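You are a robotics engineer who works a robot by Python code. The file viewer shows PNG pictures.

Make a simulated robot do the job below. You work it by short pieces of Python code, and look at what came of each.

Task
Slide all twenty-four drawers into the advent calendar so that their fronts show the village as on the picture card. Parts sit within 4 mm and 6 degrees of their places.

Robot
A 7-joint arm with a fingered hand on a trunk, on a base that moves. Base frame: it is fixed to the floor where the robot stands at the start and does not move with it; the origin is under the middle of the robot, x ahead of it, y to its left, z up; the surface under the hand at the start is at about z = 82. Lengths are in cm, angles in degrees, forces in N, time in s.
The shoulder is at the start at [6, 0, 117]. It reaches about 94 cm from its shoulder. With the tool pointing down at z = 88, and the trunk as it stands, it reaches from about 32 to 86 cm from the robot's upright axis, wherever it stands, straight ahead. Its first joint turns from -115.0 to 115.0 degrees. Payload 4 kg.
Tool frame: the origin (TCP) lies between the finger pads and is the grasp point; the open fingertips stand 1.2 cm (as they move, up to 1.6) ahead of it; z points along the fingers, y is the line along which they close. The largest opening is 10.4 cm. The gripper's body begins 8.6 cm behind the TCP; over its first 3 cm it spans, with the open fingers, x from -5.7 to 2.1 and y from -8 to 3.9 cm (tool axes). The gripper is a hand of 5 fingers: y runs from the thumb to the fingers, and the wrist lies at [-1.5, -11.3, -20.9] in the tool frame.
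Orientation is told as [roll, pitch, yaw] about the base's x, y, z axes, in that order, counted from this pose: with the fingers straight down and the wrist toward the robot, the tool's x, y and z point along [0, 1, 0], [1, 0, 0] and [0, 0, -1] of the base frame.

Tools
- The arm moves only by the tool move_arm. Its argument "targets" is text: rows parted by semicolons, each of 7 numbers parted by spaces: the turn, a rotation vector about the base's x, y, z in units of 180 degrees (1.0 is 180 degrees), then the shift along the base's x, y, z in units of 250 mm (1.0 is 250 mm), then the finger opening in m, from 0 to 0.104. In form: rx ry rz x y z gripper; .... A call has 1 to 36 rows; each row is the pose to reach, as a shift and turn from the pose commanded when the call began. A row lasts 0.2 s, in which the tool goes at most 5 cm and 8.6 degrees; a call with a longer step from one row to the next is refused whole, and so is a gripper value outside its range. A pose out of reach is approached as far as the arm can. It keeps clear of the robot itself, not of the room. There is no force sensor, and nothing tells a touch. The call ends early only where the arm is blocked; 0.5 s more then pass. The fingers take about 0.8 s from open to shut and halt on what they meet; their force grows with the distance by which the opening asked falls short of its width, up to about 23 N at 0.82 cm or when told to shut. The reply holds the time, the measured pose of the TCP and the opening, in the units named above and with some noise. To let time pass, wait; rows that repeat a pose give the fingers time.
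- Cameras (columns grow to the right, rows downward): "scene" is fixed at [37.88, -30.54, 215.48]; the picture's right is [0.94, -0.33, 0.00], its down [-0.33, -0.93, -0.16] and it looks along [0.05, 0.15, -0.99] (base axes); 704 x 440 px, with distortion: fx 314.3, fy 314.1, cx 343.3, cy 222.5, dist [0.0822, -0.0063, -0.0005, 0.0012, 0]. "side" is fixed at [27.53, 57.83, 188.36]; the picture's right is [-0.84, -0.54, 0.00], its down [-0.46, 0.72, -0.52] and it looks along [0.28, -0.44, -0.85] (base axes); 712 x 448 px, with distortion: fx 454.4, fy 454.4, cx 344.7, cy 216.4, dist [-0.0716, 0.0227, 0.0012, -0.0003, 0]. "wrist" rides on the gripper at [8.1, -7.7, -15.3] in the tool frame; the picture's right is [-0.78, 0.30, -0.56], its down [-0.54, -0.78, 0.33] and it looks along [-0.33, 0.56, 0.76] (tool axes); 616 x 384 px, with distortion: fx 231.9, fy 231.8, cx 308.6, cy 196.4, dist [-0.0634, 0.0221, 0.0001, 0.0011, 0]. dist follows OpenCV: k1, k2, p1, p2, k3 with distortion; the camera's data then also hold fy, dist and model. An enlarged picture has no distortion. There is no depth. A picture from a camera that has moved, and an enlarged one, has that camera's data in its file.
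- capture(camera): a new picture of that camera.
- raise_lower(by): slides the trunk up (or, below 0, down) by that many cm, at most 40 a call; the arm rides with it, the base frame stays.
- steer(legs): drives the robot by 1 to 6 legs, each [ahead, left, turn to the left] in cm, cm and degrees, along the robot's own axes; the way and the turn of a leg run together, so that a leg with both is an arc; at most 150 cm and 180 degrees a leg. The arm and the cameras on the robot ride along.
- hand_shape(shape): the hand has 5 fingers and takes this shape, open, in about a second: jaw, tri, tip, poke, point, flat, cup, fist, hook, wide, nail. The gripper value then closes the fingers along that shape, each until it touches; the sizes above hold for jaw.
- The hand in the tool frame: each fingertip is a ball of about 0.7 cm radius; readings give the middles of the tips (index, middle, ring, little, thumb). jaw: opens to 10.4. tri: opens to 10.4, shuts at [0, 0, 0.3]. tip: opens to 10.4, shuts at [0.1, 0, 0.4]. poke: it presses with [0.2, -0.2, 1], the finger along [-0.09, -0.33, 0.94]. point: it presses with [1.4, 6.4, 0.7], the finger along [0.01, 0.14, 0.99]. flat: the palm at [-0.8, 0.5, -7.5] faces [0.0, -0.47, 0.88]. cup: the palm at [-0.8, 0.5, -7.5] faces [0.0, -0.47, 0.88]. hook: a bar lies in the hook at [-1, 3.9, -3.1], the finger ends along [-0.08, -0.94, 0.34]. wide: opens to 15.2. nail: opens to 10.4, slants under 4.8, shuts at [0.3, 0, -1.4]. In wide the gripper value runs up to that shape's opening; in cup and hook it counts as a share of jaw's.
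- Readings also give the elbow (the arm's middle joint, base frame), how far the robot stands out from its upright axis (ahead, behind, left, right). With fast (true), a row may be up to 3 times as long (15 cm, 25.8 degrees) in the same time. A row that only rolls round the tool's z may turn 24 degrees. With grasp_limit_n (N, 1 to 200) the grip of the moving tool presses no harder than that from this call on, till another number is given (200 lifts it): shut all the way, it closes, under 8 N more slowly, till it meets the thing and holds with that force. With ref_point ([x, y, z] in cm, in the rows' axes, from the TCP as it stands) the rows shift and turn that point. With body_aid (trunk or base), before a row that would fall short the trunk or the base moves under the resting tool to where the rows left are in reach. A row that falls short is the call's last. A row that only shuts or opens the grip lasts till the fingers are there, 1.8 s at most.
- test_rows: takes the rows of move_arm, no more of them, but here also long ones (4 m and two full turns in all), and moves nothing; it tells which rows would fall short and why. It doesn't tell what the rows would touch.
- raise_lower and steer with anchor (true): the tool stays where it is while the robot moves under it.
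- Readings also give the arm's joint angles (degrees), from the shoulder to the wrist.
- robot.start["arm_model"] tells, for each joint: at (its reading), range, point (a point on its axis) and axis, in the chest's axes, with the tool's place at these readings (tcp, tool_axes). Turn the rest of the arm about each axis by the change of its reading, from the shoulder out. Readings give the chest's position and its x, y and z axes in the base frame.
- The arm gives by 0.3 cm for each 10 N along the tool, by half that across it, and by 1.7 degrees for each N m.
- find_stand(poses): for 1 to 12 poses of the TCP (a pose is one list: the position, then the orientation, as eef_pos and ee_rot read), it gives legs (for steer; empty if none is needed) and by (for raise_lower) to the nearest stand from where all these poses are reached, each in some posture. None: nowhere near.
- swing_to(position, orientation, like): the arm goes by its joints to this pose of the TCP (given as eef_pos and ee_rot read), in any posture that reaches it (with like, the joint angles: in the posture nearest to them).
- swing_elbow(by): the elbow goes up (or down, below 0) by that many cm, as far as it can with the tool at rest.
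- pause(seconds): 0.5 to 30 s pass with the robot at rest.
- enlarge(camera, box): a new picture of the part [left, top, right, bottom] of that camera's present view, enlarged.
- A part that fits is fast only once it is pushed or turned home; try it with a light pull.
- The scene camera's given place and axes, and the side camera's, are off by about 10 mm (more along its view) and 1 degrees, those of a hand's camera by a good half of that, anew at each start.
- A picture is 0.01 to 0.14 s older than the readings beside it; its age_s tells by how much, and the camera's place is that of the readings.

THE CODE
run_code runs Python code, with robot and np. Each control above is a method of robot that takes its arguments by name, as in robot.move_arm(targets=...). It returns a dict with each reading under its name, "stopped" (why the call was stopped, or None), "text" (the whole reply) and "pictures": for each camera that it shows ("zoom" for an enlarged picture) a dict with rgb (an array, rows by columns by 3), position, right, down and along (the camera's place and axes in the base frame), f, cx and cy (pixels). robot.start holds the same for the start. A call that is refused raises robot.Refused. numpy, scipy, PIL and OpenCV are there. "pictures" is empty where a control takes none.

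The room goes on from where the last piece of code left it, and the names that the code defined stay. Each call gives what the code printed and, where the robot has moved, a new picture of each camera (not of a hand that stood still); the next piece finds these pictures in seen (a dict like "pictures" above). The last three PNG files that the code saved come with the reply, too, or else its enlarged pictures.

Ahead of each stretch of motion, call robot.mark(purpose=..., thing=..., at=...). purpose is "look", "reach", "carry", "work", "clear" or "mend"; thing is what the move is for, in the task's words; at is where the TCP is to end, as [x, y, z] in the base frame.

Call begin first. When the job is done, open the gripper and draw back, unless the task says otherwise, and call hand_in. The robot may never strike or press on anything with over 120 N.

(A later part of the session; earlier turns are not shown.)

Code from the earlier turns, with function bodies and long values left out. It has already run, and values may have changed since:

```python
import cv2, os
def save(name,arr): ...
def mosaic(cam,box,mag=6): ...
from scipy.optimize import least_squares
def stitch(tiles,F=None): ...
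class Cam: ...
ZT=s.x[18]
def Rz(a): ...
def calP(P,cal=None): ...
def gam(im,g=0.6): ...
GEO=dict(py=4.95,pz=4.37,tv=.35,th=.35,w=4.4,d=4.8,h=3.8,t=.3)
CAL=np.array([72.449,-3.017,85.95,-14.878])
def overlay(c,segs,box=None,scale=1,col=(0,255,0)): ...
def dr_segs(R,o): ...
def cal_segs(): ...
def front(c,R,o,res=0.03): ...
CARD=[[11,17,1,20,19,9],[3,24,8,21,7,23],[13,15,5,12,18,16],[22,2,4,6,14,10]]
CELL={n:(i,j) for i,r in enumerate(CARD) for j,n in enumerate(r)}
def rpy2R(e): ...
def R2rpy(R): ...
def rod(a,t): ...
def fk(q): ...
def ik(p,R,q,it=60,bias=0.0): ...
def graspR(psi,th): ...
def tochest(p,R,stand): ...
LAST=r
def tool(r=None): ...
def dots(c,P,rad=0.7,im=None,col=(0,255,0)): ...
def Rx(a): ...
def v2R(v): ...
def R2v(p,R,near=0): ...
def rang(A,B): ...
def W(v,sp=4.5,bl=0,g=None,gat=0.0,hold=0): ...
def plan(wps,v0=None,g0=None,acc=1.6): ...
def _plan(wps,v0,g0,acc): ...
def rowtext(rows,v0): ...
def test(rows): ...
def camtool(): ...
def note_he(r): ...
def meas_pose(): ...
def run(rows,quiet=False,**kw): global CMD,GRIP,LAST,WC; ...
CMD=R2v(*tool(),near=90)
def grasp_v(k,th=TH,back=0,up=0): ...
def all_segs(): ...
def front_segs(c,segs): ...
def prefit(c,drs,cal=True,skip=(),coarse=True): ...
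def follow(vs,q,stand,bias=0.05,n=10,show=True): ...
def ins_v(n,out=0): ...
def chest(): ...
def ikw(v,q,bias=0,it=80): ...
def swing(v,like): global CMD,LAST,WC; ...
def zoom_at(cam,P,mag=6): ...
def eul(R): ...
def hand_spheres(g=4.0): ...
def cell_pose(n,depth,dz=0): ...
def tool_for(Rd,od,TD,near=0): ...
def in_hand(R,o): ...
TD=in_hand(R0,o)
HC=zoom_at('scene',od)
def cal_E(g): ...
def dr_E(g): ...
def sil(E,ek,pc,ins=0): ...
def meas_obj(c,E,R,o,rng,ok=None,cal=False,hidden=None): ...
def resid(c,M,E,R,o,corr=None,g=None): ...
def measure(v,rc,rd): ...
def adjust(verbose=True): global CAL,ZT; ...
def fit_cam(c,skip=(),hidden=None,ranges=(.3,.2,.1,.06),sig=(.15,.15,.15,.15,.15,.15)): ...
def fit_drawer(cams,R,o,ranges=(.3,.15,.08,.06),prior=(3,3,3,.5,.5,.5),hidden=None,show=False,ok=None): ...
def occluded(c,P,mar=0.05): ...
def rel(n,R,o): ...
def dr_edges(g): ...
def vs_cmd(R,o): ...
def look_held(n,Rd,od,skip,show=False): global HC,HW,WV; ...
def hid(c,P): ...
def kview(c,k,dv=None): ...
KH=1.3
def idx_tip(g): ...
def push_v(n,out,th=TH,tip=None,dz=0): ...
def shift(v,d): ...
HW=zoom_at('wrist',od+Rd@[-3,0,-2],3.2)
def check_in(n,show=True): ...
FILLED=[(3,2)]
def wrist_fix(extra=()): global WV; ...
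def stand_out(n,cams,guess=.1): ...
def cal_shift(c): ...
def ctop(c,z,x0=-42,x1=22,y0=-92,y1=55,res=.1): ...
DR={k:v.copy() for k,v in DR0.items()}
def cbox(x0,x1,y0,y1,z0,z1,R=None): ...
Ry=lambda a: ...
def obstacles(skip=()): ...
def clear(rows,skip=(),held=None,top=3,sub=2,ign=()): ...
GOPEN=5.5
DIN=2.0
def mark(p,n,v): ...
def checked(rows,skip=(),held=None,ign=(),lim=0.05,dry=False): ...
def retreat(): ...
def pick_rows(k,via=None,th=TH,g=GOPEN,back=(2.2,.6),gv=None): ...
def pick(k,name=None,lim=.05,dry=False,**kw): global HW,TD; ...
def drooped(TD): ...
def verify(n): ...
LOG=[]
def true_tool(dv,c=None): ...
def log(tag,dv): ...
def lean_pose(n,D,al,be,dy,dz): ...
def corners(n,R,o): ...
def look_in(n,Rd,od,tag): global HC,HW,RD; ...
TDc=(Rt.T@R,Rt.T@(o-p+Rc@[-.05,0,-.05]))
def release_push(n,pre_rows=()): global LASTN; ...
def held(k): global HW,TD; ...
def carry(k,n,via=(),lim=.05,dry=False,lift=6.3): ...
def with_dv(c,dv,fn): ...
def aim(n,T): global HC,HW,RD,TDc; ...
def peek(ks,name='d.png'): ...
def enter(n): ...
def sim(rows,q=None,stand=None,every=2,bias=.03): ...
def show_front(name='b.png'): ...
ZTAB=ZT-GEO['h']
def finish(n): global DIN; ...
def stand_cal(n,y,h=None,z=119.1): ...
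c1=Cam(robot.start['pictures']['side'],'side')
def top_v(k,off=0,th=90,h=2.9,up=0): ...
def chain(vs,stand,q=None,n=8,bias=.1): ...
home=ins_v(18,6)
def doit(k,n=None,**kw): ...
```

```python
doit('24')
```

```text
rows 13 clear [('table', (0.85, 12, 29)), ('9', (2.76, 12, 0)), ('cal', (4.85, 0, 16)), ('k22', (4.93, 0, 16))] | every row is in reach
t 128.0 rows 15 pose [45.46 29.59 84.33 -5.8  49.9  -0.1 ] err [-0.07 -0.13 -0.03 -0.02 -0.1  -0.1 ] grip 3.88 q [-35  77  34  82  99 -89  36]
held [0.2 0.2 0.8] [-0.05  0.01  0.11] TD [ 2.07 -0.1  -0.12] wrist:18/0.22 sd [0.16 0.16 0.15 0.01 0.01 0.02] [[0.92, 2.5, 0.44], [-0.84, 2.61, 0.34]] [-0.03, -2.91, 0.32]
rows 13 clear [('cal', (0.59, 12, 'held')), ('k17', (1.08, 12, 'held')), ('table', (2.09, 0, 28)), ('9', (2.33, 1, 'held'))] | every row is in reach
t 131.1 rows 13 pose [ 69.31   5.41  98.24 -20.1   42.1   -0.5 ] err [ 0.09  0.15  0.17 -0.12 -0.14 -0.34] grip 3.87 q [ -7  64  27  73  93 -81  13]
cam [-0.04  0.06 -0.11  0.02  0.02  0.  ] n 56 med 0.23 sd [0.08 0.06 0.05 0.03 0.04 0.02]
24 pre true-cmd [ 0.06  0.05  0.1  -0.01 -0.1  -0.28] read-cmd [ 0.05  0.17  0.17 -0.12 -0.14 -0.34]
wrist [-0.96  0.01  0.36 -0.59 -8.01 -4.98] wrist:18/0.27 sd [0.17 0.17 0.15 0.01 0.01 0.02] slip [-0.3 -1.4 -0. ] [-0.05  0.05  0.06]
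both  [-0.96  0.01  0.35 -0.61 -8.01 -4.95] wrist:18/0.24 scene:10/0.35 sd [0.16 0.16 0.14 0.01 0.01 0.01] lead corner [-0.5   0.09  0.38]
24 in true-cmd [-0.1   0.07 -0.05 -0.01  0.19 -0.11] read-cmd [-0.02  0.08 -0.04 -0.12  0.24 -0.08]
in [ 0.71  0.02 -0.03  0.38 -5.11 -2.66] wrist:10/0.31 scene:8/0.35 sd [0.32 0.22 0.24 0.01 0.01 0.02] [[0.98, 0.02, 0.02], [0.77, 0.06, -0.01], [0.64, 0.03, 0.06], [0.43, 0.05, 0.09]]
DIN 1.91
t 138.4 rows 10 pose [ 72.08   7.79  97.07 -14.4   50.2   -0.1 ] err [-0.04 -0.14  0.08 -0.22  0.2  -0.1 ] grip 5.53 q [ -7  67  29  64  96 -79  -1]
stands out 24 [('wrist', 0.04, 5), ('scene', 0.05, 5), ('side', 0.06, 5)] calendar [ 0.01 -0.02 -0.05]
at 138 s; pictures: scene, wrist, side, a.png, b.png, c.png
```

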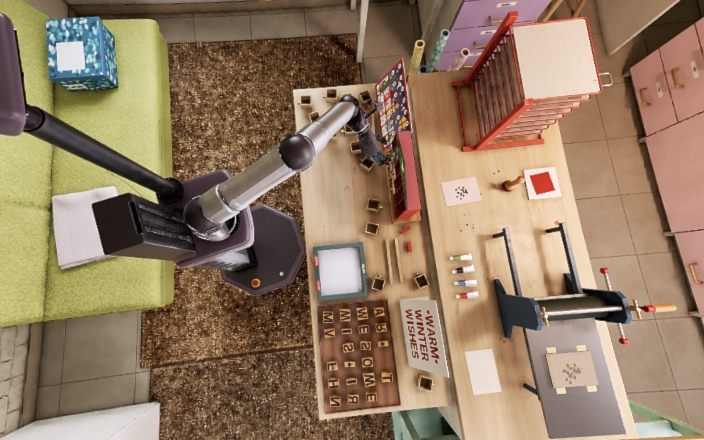

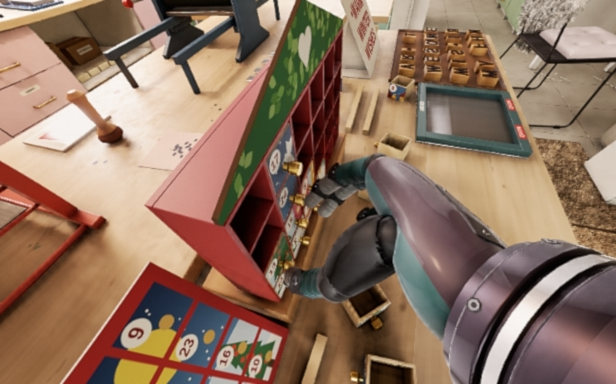

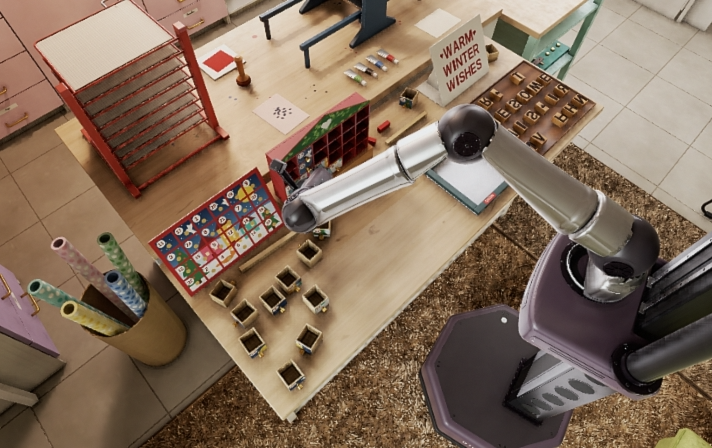

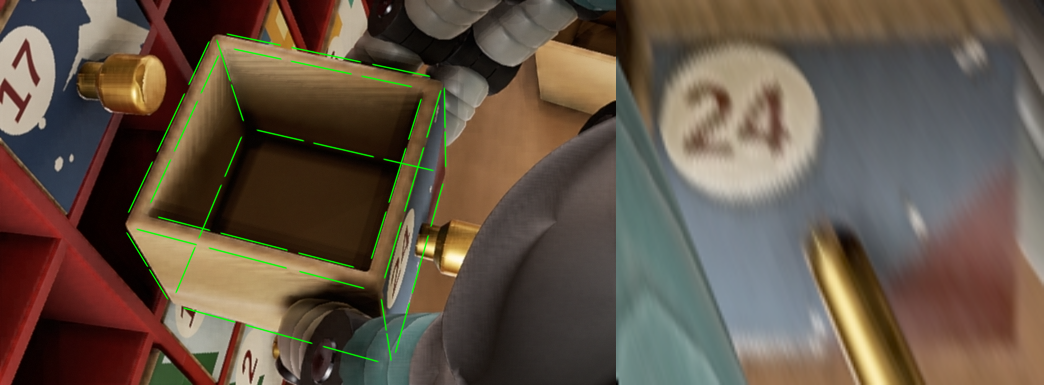

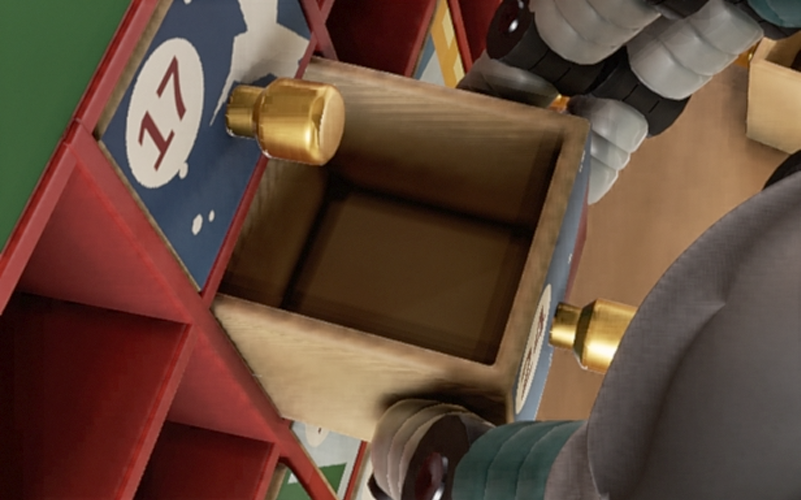

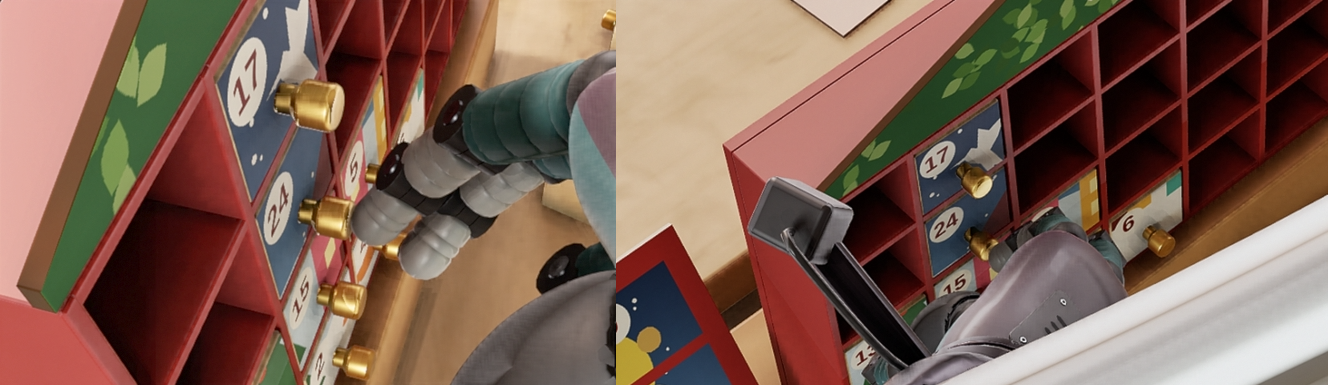

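```python
PUSH=-.35;DROOP=.3
doit('14')
```

```text
rows 12 clear [('9', (0.74, 11, 5)), ('table', (0.85, 11, 29)), ('1kn', (4.75, 11, 0)), ('cal', (4.8, 0, 16))] | every row is in reach
t 142.6 rows 14 pose [ 54.39  28.02  84.4  -15.7   50.1   -0.4 ] err [-0.11 -0.    0.04 -0.1   0.1  -0.4 ] grip 3.91 q [-32  82  33  63 101 -91  24]
held [-0.1  0.2  0.8] [-0.12  0.12 -0.09] TD [ 1.94 -0.09 -0.07] wrist:18/0.17 sd [0.17 0.15 0.15 0.01 0.01 0.02] [[0.94, 2.64, 0.32], [-0.9, 2.63, 0.42]] [0.01, -2.9, 0.29]
rows 14 clear [('cal', (0.6, 13, 'held')), ('D', (1.34, 12, 'held')), ('9', (1.88, 0, 4)), ('table', (2.08, 0, 28))] | every row is in reach
t 145.9 rows 14 pose [ 65.74  -9.08  89.33 -20.1   43.3   -0.4 ] err [ 0.09 -0.05 -0.27  0.02  0.08 -0.25] grip 3.8 q [  4  66  18  86  83 -66  24]
cam [-0.03  0.02 -0.01  0.07  0.01  0.05] n 38 med 0.38 sd [0.08 0.07 0.08 0.02 0.03 0.01]
14 pre true-cmd [ 0.11 -0.11 -0.24  0.07  0.17 -0.29] read-cmd [ 0.1  -0.03 -0.27  0.02  0.08 -0.25]
wrist [-0.89 -0.12 -0.11 -0.38 -5.8  -4.66] wrist:18/0.33 sd [0.18 0.16 0.16 0.01 0.01 0.02] slip [-0.1  0.5  0.2] [0.01 0.06 0.03]
both  [-0.88 -0.13 -0.14 -0.4  -5.78 -4.65] wrist:18/0.27 scene:13/0.26 sd [0.17 0.17 0.15 0.01 0.01 0.01] lead corner [-0.51  0.21 -0.11]
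14 in true-cmd [-0.14 -0.14 -0.07 -0.09  0.25 -0.15] read-cmd [-0.08 -0.05 -0.18 -0.17  0.19 -0.1 ]
in [ 0.98  0.04  0.5  -1.2  -9.85 -0.34] wrist:4/0.18 scene:4/0.22 sd [0.61 1.5  0.74 0.48 0.13 0.09] [[1.33, 0.05, 0.52], [1.28, 0.04, 0.61], [0.67, -0.04, -0.39], [0.63, 0.12, -0.48]]
DIN 2.2
t 153.5 rows 10 pose [ 68.54  -6.49  88.41 -14.1   50.2   -0.1 ] err [-0.02 -0.12  0.03  0.08  0.2  -0.1 ] grip 5.52 q [  4  68  20  80  86 -63  11]
stands out 14 [('wrist', -0.23, 3), ('scene', -0.11, 5), ('side', 0.13, 3)] calendar [-0.2   0.02  1.2 ]
at 153 s; pictures: scene, wrist, side, a.png, b.png, c.png
```

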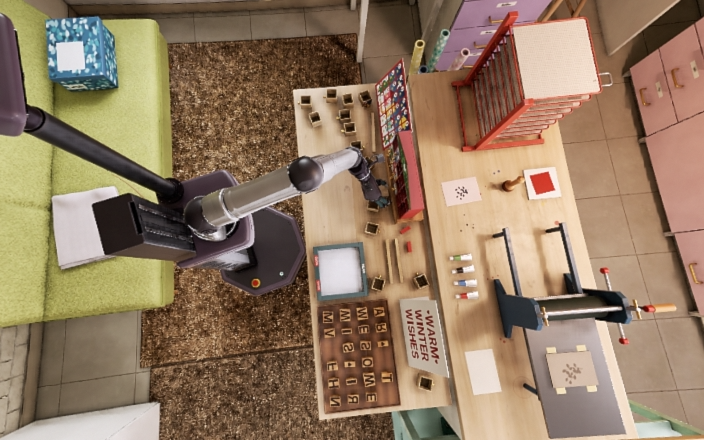

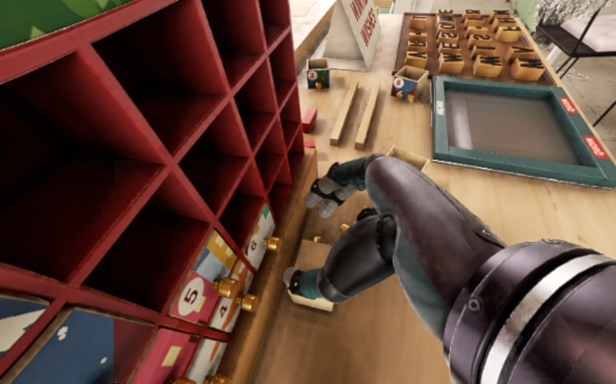

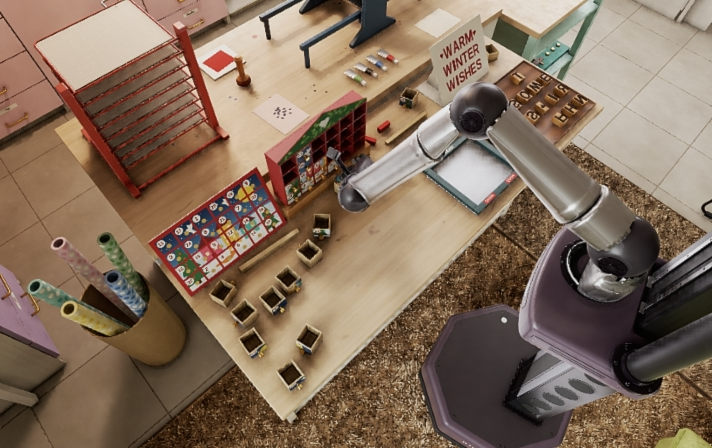

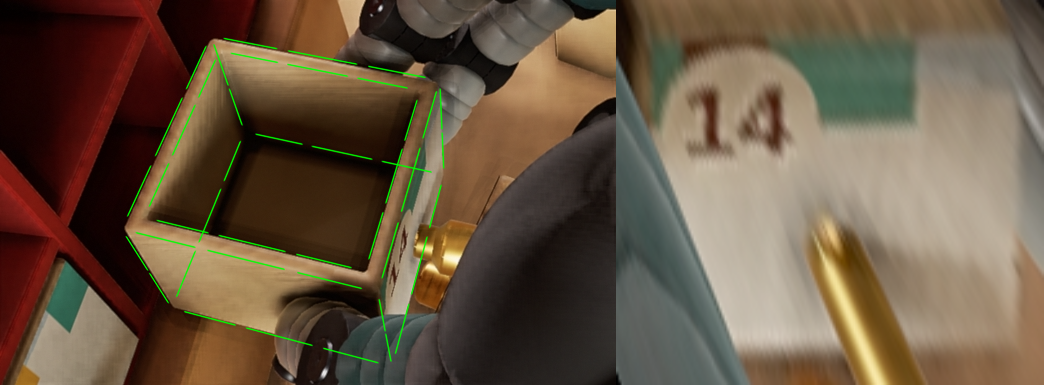

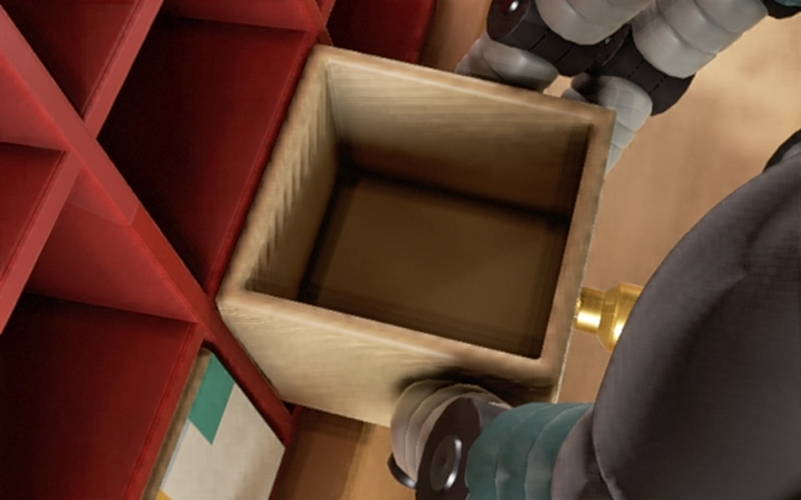

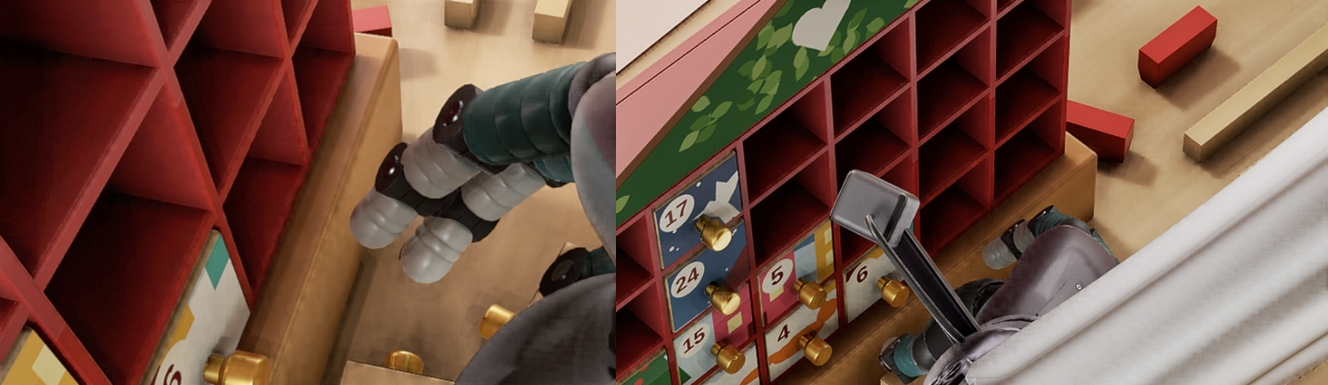

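```python
FILLED.remove(CELL[14])
A=Cam(stitch(mosaic('scene',[340,110,440,250])),'scene');B=Cam(stitch(mosaic('side',[250,80,410,240])),'side');Wm=Cam(stitch(mosaic('wrist',[150,100,450,384],3.3)),'wrist')
save('a.png',overlay(A,cal_segs(),scale=1.5));save('b.png',overlay(B,cal_segs(),scale=1.3));save('c.png',gam(Wm.rgb,.8))
```

```text
at 153 s; pictures: a.png, b.png, c.png
```

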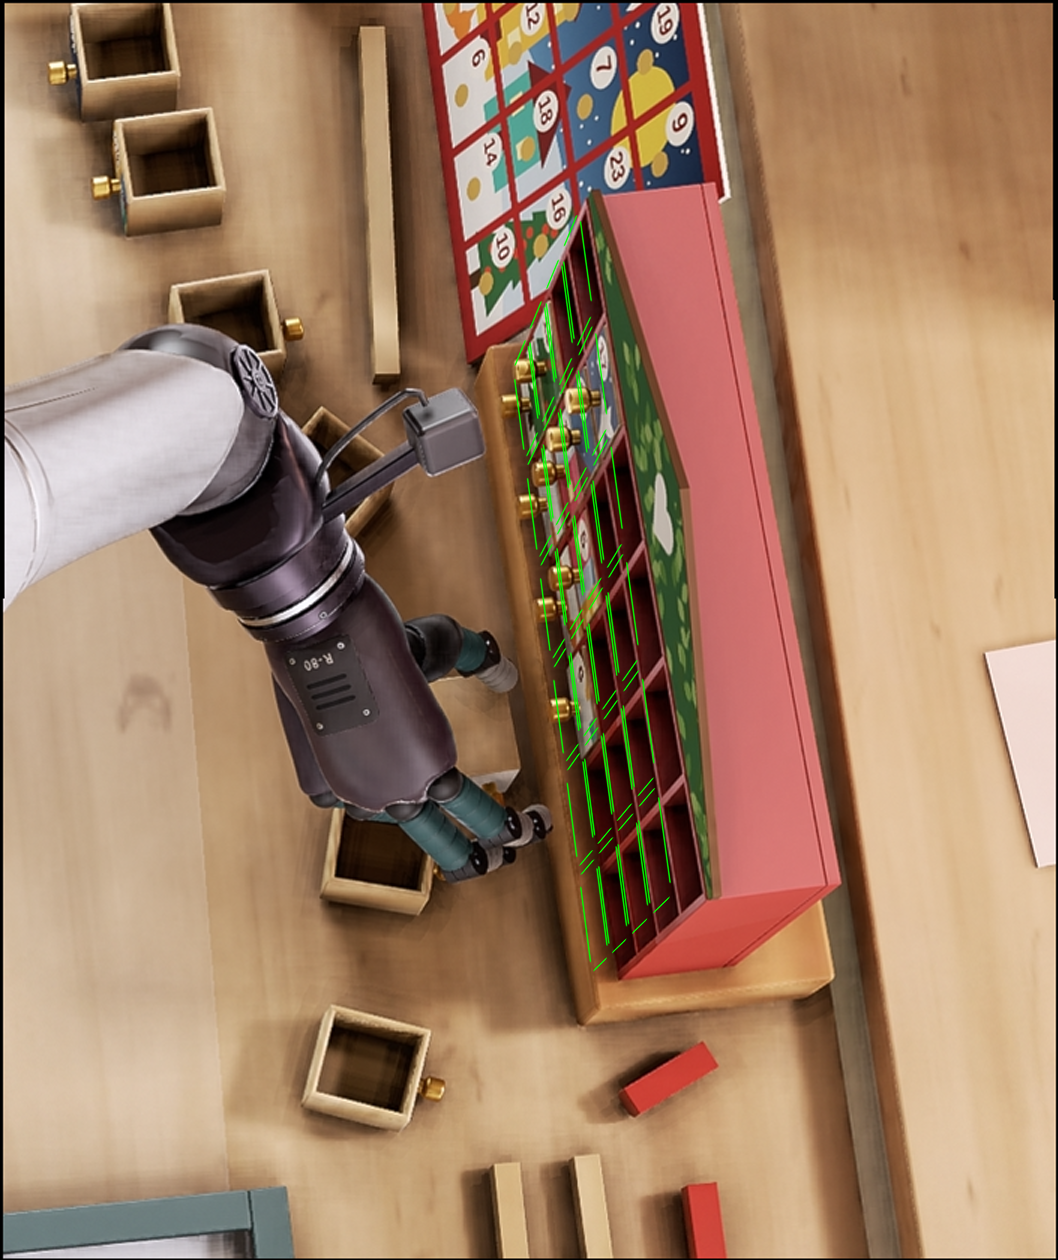

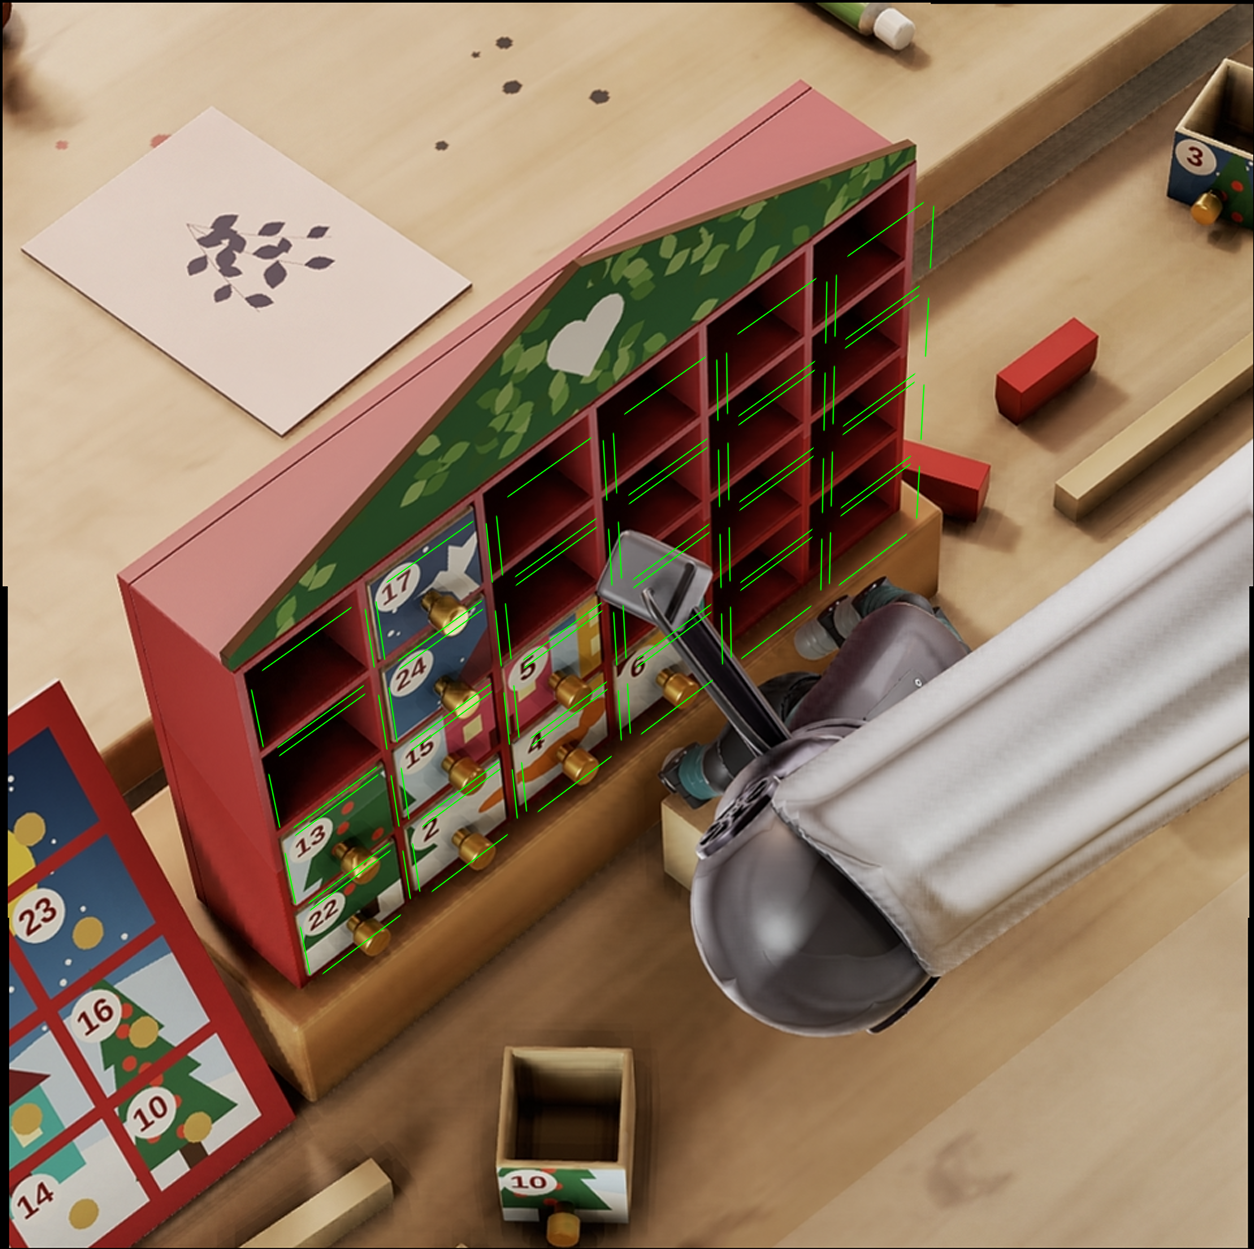

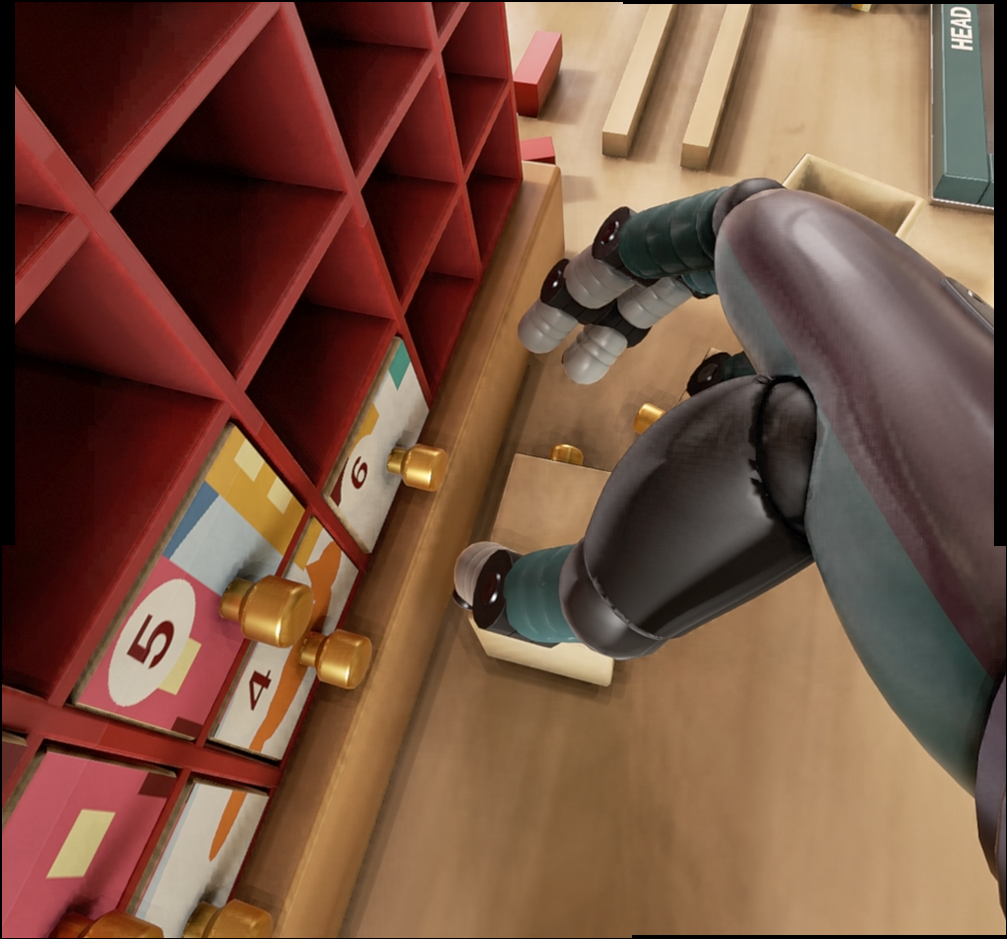

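```python
CAL0=CAL.copy()
def cal0P(P): return np.asarray(P,float)@Rz(CAL0[3]).T+CAL0[:3]
def refit_cal(cams,init=None,ranges=(.4,.25,.12,.08),apply=True):
    global CAL
    CE=cal_E(GEO);cal=CAL.copy() if init is None else np.array(init)
    for rng in ranges:
        Ms=[meas_obj(c,CE,Rz(cal[3]),cal[:3],rng,lambda k:CE['tag'][k][:2] not in FILLED and not(CE['tag'][k][0]==3 and CE['tag'][k][2]=='B'),True,occluded) for c in cams]
        f=lambda x:np.concatenate([resid(c,M,CE,Rz(x[2]),np.r_[x[:2],cal[2]]) for c,M in zip(cams,Ms) if M])
        s=least_squares(f,cal[[0,1,3]],loss='cauchy');cal[[0,1,3]]=s.x
    print('calendar',cal,'vs start',((cal[:3]-CAL0[:3])@Rz(CAL0[3]))[:2].round(2),round(cal[3]-CAL0[3],2),len(s.fun),np.median(abs(s.fun)).round(2))
    if apply: CAL=cal
    return cal
ini=CAL0.copy();ini[3]+=2.8;ini[:3]=cal0P([.7,0,0]);refit_cal([A,B],ini)
save('a.png',overlay(B,cal_segs()))
ims=[]
for c in (Wm,A):
    for h in(3.8,4.4):
        Rc=Rz(CAL0[3]);o=cal0P([0,4,0]);o[2]=ZTAB+h;im=np.ascontiguousarray(gam(c.rect(o,-Rc[:,1],-Rc[:,0],14,10,.02),.8))
        for t in range(0,14): cv2.line(im,(t*50,0),(t*50,12),(0,255,0),1);cv2.putText(im,str(4-t),(t*50+2,24),0,.4,(0,255,0),1)
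        for t in range(0,10): cv2.line(im,(0,t*50),(12,t*50),(0,255,0),1);cv2.putText(im,str(-t),(14,t*50+4),0,.4,(0,255,0),1)
        ims.append(im)
save('b.png',np.vstack([np.hstack(ims[:2]),np.hstack(ims[2:])]))
```

```text
calendar [ 72.845  -3.47   86.929 -12.281] vs start [ 0.74 -0.03] 1.9 104 0.23
at 153 s; pictures: a.png, b.png
```

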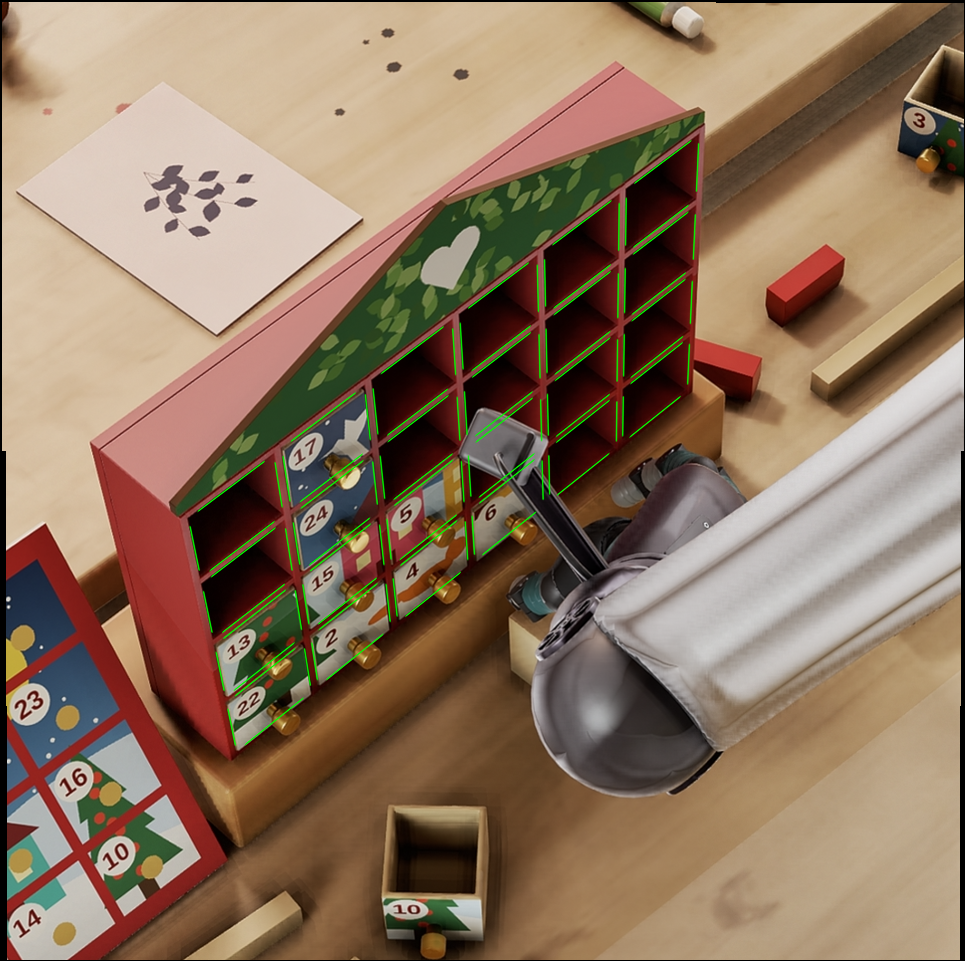

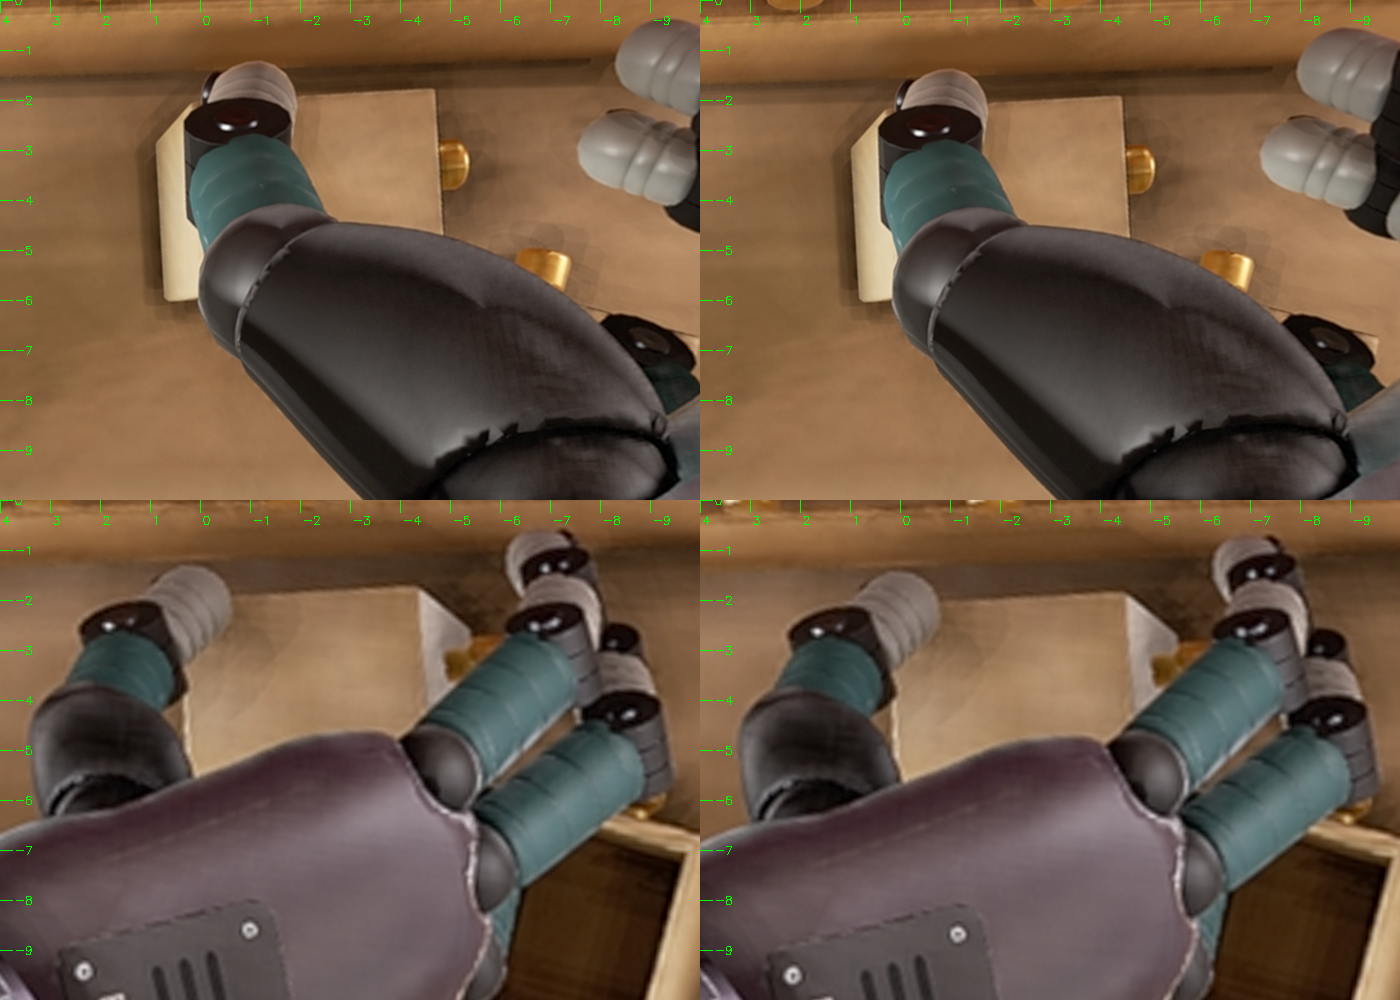

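```python
for t,c,e,m,q,ch in LOG: print('%-10s'%t,e.round(2),m[:3].round(2),ch,q.round())
```

```text
17 caught  [-0.24 -0.01 -0.16  0.07  0.11 -0.04] [-0.13 -0.07 -0.15] [0.18, 0.04, 118.08] [-12.  54.  12.  74. 109. -69.  -4.]
17 in      [-0.02 -0.04 -0.11  0.19 -0.18 -0.02] [ 0.02  0.02 -0.12] [0.15, 0.06, 118.05] [-12.  55.  13.  72. 109. -69.  -5.]
6 pre      [0.15 0.21 0.09 0.08 0.2  0.06] [0.27 0.22 0.08] [0.33, 0.1, 118.12] [-12.  65.   2.  82.  99. -56.  20.]
6 in       [ 0.12  0.11  0.09  0.12  0.24 -0.15] [0.09 0.08 0.16] [0.34, 0.11, 118.12] [-10.  66.   3.  79. 101. -56.  14.]
2 pre      [-0.11 -0.11  0.    0.03  0.17  0.1 ] [-0.07 -0.12 -0.07] [0.3, 0.2, 118.11] [-16.  70.  10.  71. 101. -67.  17.]
2 in       [-0.12 -0.02 -0.02 -0.06 -0.14 -0.17] [-0.    0.02 -0.07] [0.29, 0.17, 118.11] [-15.  72.  10.  67. 100. -67.  12.]
15 pre     [ 0.11  0.04  0.07  0.13  0.06 -0.16] [0.13 0.1  0.09] [0.24, 0.26, 118.32] [-15.  66.  11.  72. 103. -70.  12.]
15 in      [-0.05  0.04  0.14  0.14 -0.05  0.09] [-0.07  0.05  0.2 ] [0.25, 0.25, 118.32] [-14.  66.  12.  70. 103. -68.   9.]
5 pre      [ 0.02  0.09 -0.09  0.09 -0.12 -0.12] [ 0.03  0.15 -0.02] [0.21, 0.12, 118.23] [ -2.  66.  25.  80.  87. -75.  20.]
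5 in       [ 0.01  0.01 -0.02 -0.1   0.2  -0.19] [0.09 0.04 0.08] [0.22, 0.11, 118.23] [  0.  65.  26.  78.  89. -72.  11.]
22 pre     [-0.04 -0.11 -0.04  0.32  0.12 -0.27] [ 0.06 -0.13 -0.03] [0.29, 0.12, 118.08] [-14.  78.  25.  60.  92. -81.  14.]
22 in      [-0.09 -0.09 -0.    0.17  0.29 -0.01] [-0.08 -0.06  0.02] [0.28, 0.1, 118.08] [-12.  78.  27.  56.  93. -78.   7.]
13 pre     [-0.13 -0.1  -0.03  0.18  0.22  0.03] [-0.07 -0.05 -0.1 ] [0.28, 0.12, 118.08] [-12.  72.  26.  64.  93. -82.  14.]
13 in      [-0.07 -0.01 -0.   -0.06 -0.08 -0.25] [-0.06  0.02 -0.06] [0.27, 0.08, 118.08] [-12.  73.  27.  59.  94. -81.   5.]
24 pre     [ 0.06  0.05  0.1  -0.01 -0.1  -0.28] [0.05 0.17 0.17] [0.27, 0.1, 118.15] [ -7.  64.  27.  73.  93. -81.  13.]
24 in      [-0.1   0.07 -0.05 -0.01  0.19 -0.11] [-0.02  0.08 -0.04] [0.25, 0.09, 118.15] [ -5.  64.  28.  70.  94. -78.   5.]
14 pre     [ 0.11 -0.11 -0.24  0.07  0.17 -0.29] [ 0.1  -0.03 -0.27] [0.23, 0.06, 118.24] [  4.  66.  18.  86.  83. -66.  24.]
14 in      [-0.14 -0.14 -0.07 -0.09  0.25 -0.15] [-0.08 -0.05 -0.18] [0.19, 0.05, 118.24] [  6.  66.  18.  84.  84. -63.  19.]
at 153 s; pictures: none, as the robot has not moved
```

```python
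def cbox(x0,x1,y0,y1,z0,z1,R=None,cal=None):
    cal=CAL0 if cal is None else cal
    c=calP([(x0+x1)/2,(y0+y1)/2,0],cal);c[2]=ZTAB+(z0+z1)/2
    return c,Rz(cal[3])@(np.eye(3) if R is None else R),np.array([x1-x0,y1-y0,z1-z0])/2
EXTRA={'14s':cbox(-5.7,-1.85,-4.45,.35,0,4.4,Rz(2)),'14kn':cbox(-3.7,-2.6,-5.85,-4.45,1.65,2.75)}
def obstacles(skip=()):
    O={'table':cbox(-38.5,80,-87,49.5,-8,0),'plinth':cbox(-1,10.5,-16,16,0,5),'cal':cbox(0,5.4,-14.95,14.95,5,22.7,cal=CAL),'gable':cbox(0,.5,-15,15,22.7,25,cal=CAL),'gable2':cbox(0,.5,-9,9,25,28.4,cal=CAL),
       'card':cbox(3.25,3.65,16.5,48,-1.1,17.8,Ry(28)),'sign':cbox(2.4,2.8,-72.7,-47.3,-1.2,18.7,Ry(29)),'sign2':cbox(7,10,-72.7,-47.3,0,17.4),'stick':cbox(-5.3,-3.9,16,34.5,0,1.2,Rz(-3.7)),
       'sticks':cbox(-5.3,0,-40.7,-22.7,0,1.2),'reds':cbox(1,6,-29,-18,0,1.6),'frame':cbox(-35.3,-14.7,-44.8,-22.8,0,1.7),'tray':cbox(-36,-7,-85.7,-46.7,0,2.8)}
    O.update({k:v for k,v in EXTRA.items() if k not in skip})
    for (i,j) in FILLED:
        y=(2.5-j)*GEO['py'];z=5.01+GEO['th']+(3-i)*GEO['pz']+KH;O['k%d'%CARD[i][j]]=cbox(-1.4,0,y-.5,y+.5,z-.5,z+.5,cal=CAL)
    for k,(x,y,a) in DR.items():
        if k in skip: continue
        R=Rz(a);O[k]=(np.array([x,y,ZT-1.9]),R,np.array([2.4,2.2,1.9]));O[k+'kn']=(np.array([x,y,ZTAB+KH])+R@[-3.1,0,0],R,np.array([.7,.55,.55]))
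    return O
AL,BE=8,6.5
def aim(n,T):
    global TDc,HW,HC,RD,INH
    dv,info=wrist_fix([CELL[n]]);print('cam',dv.round(2),info);log('%d pre'%n,dv)
    p,Rt=true_tool(dv);Rd,od=Rt@T[0],Rt@T[1]+p
    HW=zoom_at('wrist',od-[0,0,1.5],4.4);HC=zoom_at('scene',od)
    R,o,info=fit_drawer([(HW,dv)],Rd,od,hidden=hid);r1=rel(n,R,o);print('wrist',r1.round(2),info,'slip',eul(Rd.T@R).round(1),((o-od)@Rd).round(2))
    R,o,info=fit_drawer([(HW,dv),(HC,None)],R,o,ranges=(.15,.08,.06),hidden=hid);r2=rel(n,R,o);print('both ',r2.round(2),info,'lead corner',corners(n,R,o)[0].round(2))
    INH=(Rt.T@R,Rt.T@(o-p));TDc=vs_cmd(R,o-.5*(p-CMD[:3]));RD=(R,o)
    save('a.png',with_dv(HW,dv,lambda:np.hstack([overlay(HW,dr_segs(R,o)),cv2.resize(gam(front(HW,R,o),.8),(428,385))])))
    if abs(r1-r2)[:3].max()>.1: raise RuntimeError('cameras disagree')
def carry(k,n,via=(),lim=.05,dry=False,lift=6.3):
    T=drooped(TD);vp=tool_for(*lean_pose(n,-.6,AL,BE,.25,.3),T);vb=tool_for(*lean_pose(n,-4,AL,BE,.25,1.2),T)
    up=CMD.copy();up[2]+=lift
    rows=plan(([W(up,sp=2.6,bl=2.0)] if lift else [])+list(via)+[W(vb,bl=3),W(vp,sp=2)]);checked(rows,[k],TD,lim=lim,dry=dry,ign=['plinth'] if CELL[n][0]==3 else [])
    if dry: return rows
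    mark('carry',n,tool_for(*cell_pose(n,1.9),T));run(rows);DR.pop(k)
    return aim(n,T)
def look_in(n,tag):
    global HW,HC,RD,TDi
    dv,info=wrist_fix([CELL[n]]);log(tag,dv);p,Rt=true_tool(dv);Rd,od=Rt@INH[0],Rt@INH[1]+p
    HW=zoom_at('wrist',od-[0,0,1.5],4.4);HC=zoom_at('scene',od);best=None
    for a in(0,-4,-9):
        Rp=Rd@Ry(a);op=p+Rp@Rd.T@(od-p)
        R,o,info=fit_drawer([(HW,dv),(HC,None)],Rp,op,hidden=hid,prior=(3,5,4,.3,.3,.3));nw=int(info.split(':')[1].split('/')[0]);md=float(info.split('/')[1].split()[0])
        if best is None or nw/(1+md)>best[0]+.5: best=(nw/(1+md),R,o,info,nw,md)
    _,R,o,info,nw,md=best;r=rel(n,R,o);K=corners(n,R,o);slip=eul(Rd.T@R);sh=cal_shift(HC)[0]
    print('in',r.round(2),info,'slip',slip.round(1),((o-od)@Rd).round(2),K.round(2).tolist(),'calendar',sh.round(2));RD=(R,o);TDi=vs_cmd(R,o-.5*(p-CMD[:3]))
    save('b.png',with_dv(HW,dv,lambda:overlay(HW,dr_segs(R,o)[1::9],scale=1.3)))
    return nw>=7 and md<.7 and K[:,0].min()>.3 and K[:,1:].min()>-.12 and r[4]>-6 and abs(sh[:2]).max()<.06
def enter(n):
    D0=corners(n,*RD)[0,0]
    P=[(max(-.1,D0+.05),AL,BE,.25,.28),(.24,AL,BE,.24,.26),(.34,AL,BE,-.16,-.24),(.55,3,2.5,-.14,-.22),(.95,1.5,1,-.06,-.12)]
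    vs=[tool_for(*lean_pose(n,*x),TDc) for x in P]
    run(plan([W(vs[0],sp=.45,bl=.06),W(vs[1],sp=.35,bl=.05),W(vs[2],sp=.35,bl=.05),W(vs[3],sp=2.2,bl=.1),W(vs[4],sp=1.)]),quiet=True)
    if not look_in(n,'%d in'%n): raise RuntimeError('entry not certain')
def finish(n):
    global DIN
    tip=INH[0].T@(np.array([.9,2.6,.4])-INH[1])
    DIN=float(np.clip(GEO['d']/2-tip[0]-.7-.28,1.65,2.2));print('DIN',round(DIN,2))
    vin=tool_for(*lean_pose(n,DIN,1.0,0,.045,.0),TDi)
    mark('carry',n,vin)
    return release_push(n,plan([W(vin,sp=.7)]))
LASTN=6
def top_v(k,off=0,th=90,h=2.7,up=0,along=0,back=0):
    x,y,psi=DR[k];return np.r_[np.array([x,y,ZTAB+h+up])+Rz(psi)@[along,0,0]+Rz(psi+off)@[-back,0,0],psi+off,th,0]
for th in(70,80,90,100):
    for al in(0,.6):
        print(th,al,clear([(top_v('D',0,th,up=u,along=al),GOPEN) for u in(6,3,0)],skip=['D'],top=4,ign=['table']))
```

```text
70 0 [('14s', (-0.84, 2, 33)), ('plinth', (0.85, 2, 62)), ('14kn', (1.16, 2, 48)), ('cal', (1.21, 0, 65))]
70 0.6 [('14s', (-0.55, 2, 34)), ('plinth', (1.35, 2, 62)), ('14kn', (1.41, 2, 48)), ('cal', (1.78, 0, 65))]
80 0 [('14s', (-0.64, 2, 33)), ('plinth', (1.73, 2, 60)), ('14kn', (1.83, 2, 48)), ('cal', (2.23, 0, 65))]
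80 0.6 [('14s', (-0.13, 2, 34)), ('14kn', (2.1, 2, 48)), ('plinth', (2.26, 2, 60)), ('E', (2.79, 2, 4))]
90 0 [('14s', (-0.39, 2, 33)), ('14kn', (2.13, 2, 30)), ('plinth', (2.68, 2, 60)), ('E', (2.81, 2, 4))]
90 0.6 [('14s', (0.18, 2, 33)), ('14kn', (2.73, 2, 30)), ('E', (2.77, 2, 4)), ('plinth', (3.17, 2, 60))]
100 0 [('14s', (-0.12, 2, 33)), ('14kn', (2.17, 2, 29)), ('E', (2.78, 2, 4)), ('plinth', (3.68, 2, 60))]
100 0.6 [('14s', (0.45, 2, 33)), ('E', (2.73, 2, 4)), ('14kn', (2.76, 2, 29)), ('plinth', (4.17, 2, 60))]
at 153 s; pictures: none, as the robot has not moved
```

```python
def cv(x,y,h,psi,th,rho=0):
    p=cal0P([x,y,0]);return np.array([p[0],p[1],ZTAB+h,psi,th,rho],float)
def up(v,d): v=np.array(v,float);v[2]+=d;return v
gD=top_v('D',0,92,along=.8)
r1=plan(retreat()+[W(cv(-15,-6,10.5,78,52),bl=12,g=5.3),W(up(gD,7),bl=3),W(up(gD,3),sp=2.8,bl=1),W(gD,sp=1.3)])
checked(r1,['D'],dry=True);q=sim(r1,every=3)
def nominalTD(k,v):
    R=v2R(v);return R.T@Rz(DR[k][2]),R.T@(np.r_[DR[k][:2],ZT]-v[:3])
TDn=nominalTD('D',gD)
sD=cv(-24,-6,2.73,0,92)
r2=plan([W(up(gD,5.2),sp=2.6,bl=2),W(cv(-22,-8,7.5,100,92),bl=10),W(up(sD,2.5),bl=2.5),W(sD,sp=1.2)],gD,0)
print(clear(r2,['D'],TDn,4));q=sim(r2,q,every=3)
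```

```text
rows 29 clear [('14s', (0.45, 28, 33)), ('table', (1.55, 28, 16)), ('plinth', (2.21, 0, 16)), ('k6', (2.69, 0, 0))] | every row is in reach
0 [ 67.  -6.  89. -14.  50.   0.] [  4.  67.  20.  82.  86. -63.  12.] 0.0
3 [63. -5. 91.  1. 50.  0.] [  6.  57.  17. 102.  70. -54.  21.] 0.0
6 [61. -5. 91. 24. 51.  0.] [ 14.  53.  15. 112.  36. -43.  30.] 0.0
9 [59. -5. 92. 47. 51.  0.] [ 30.  52.  19. 115.  -3. -35.  35.] 0.0
12 [57. -5. 92. 70. 53.  0.] [ 50.  57.  34. 111. -43. -19.  40.] 0.0
15 [57. -6. 92. 91. 60.  0.] [ 71.  82.  68. 100. -70.  22.  24.] 0.0
18 [ 59.  -7.  92. 112.  71.   0.] [ 66.  87.  75.  91. -64.  38.  -5.] 0.0
21 [ 60.  -7.  92. 132.  82.   0.] [ 62.  88.  78.  84. -61.  47. -30.] 0.0
24 [ 61.  -8.  91. 150.  92.   0.] [ 59.  90.  79.  79. -60.  51. -53.] 0.0
27 [ 61.  -8.  86. 150.  92.   0.] [ 57.  93.  74.  77. -59.  47. -57.] 0.0
28 [ 61.  -8.  85. 150.  92.   0.] [ 57.  94.  73.  76. -59.  46. -58.] 0.0
[('14s', (0.81, 0, 30)), ('table', (1.58, 24, 15)), ('14kn', (1.87, 0, 'held')), ('E', (3.73, 0, 2))]
0 [ 61.  -8.  86. 150.  92.   0.] [ 57.  92.  73.  77. -57.  47. -57.] 0.0
3 [ 59.  -7.  90. 140.  92.   0.] [ 62.  81.  68.  90. -58.  36. -40.] 0.0
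6 [ 53.  -6.  90. 117.  92.   0.] [ 45.  52.  33. 110. -66.  -4.  10.] 0.0
9 [49. -6. 89. 94. 92.  0.] [ 11.  43.  -2. 122. -24. -23.   9.] 0.0
12 [48. -5. 89. 72. 92.  0.] [-10.  44. -15. 124.   9. -22.  10.] 0.0
15 [48. -4. 88. 49. 92.  0.] [-33.  51. -32. 121.  42. -10.  13.] 0.0
18 [48. -4. 88. 26. 92.  0.] [-58.  73. -60. 115.  60.  22.  33.] 0.0
21 [47. -3. 87.  5. 92.  0.] [-61.  84. -68. 107.  54.  44.  61.] 0.0
24 [47. -3. 85.  0. 92.  0.] [-59.  87. -65. 104.  53.  46.  69.] 0.0
at 153 s; pictures: scene, wrist, side
```

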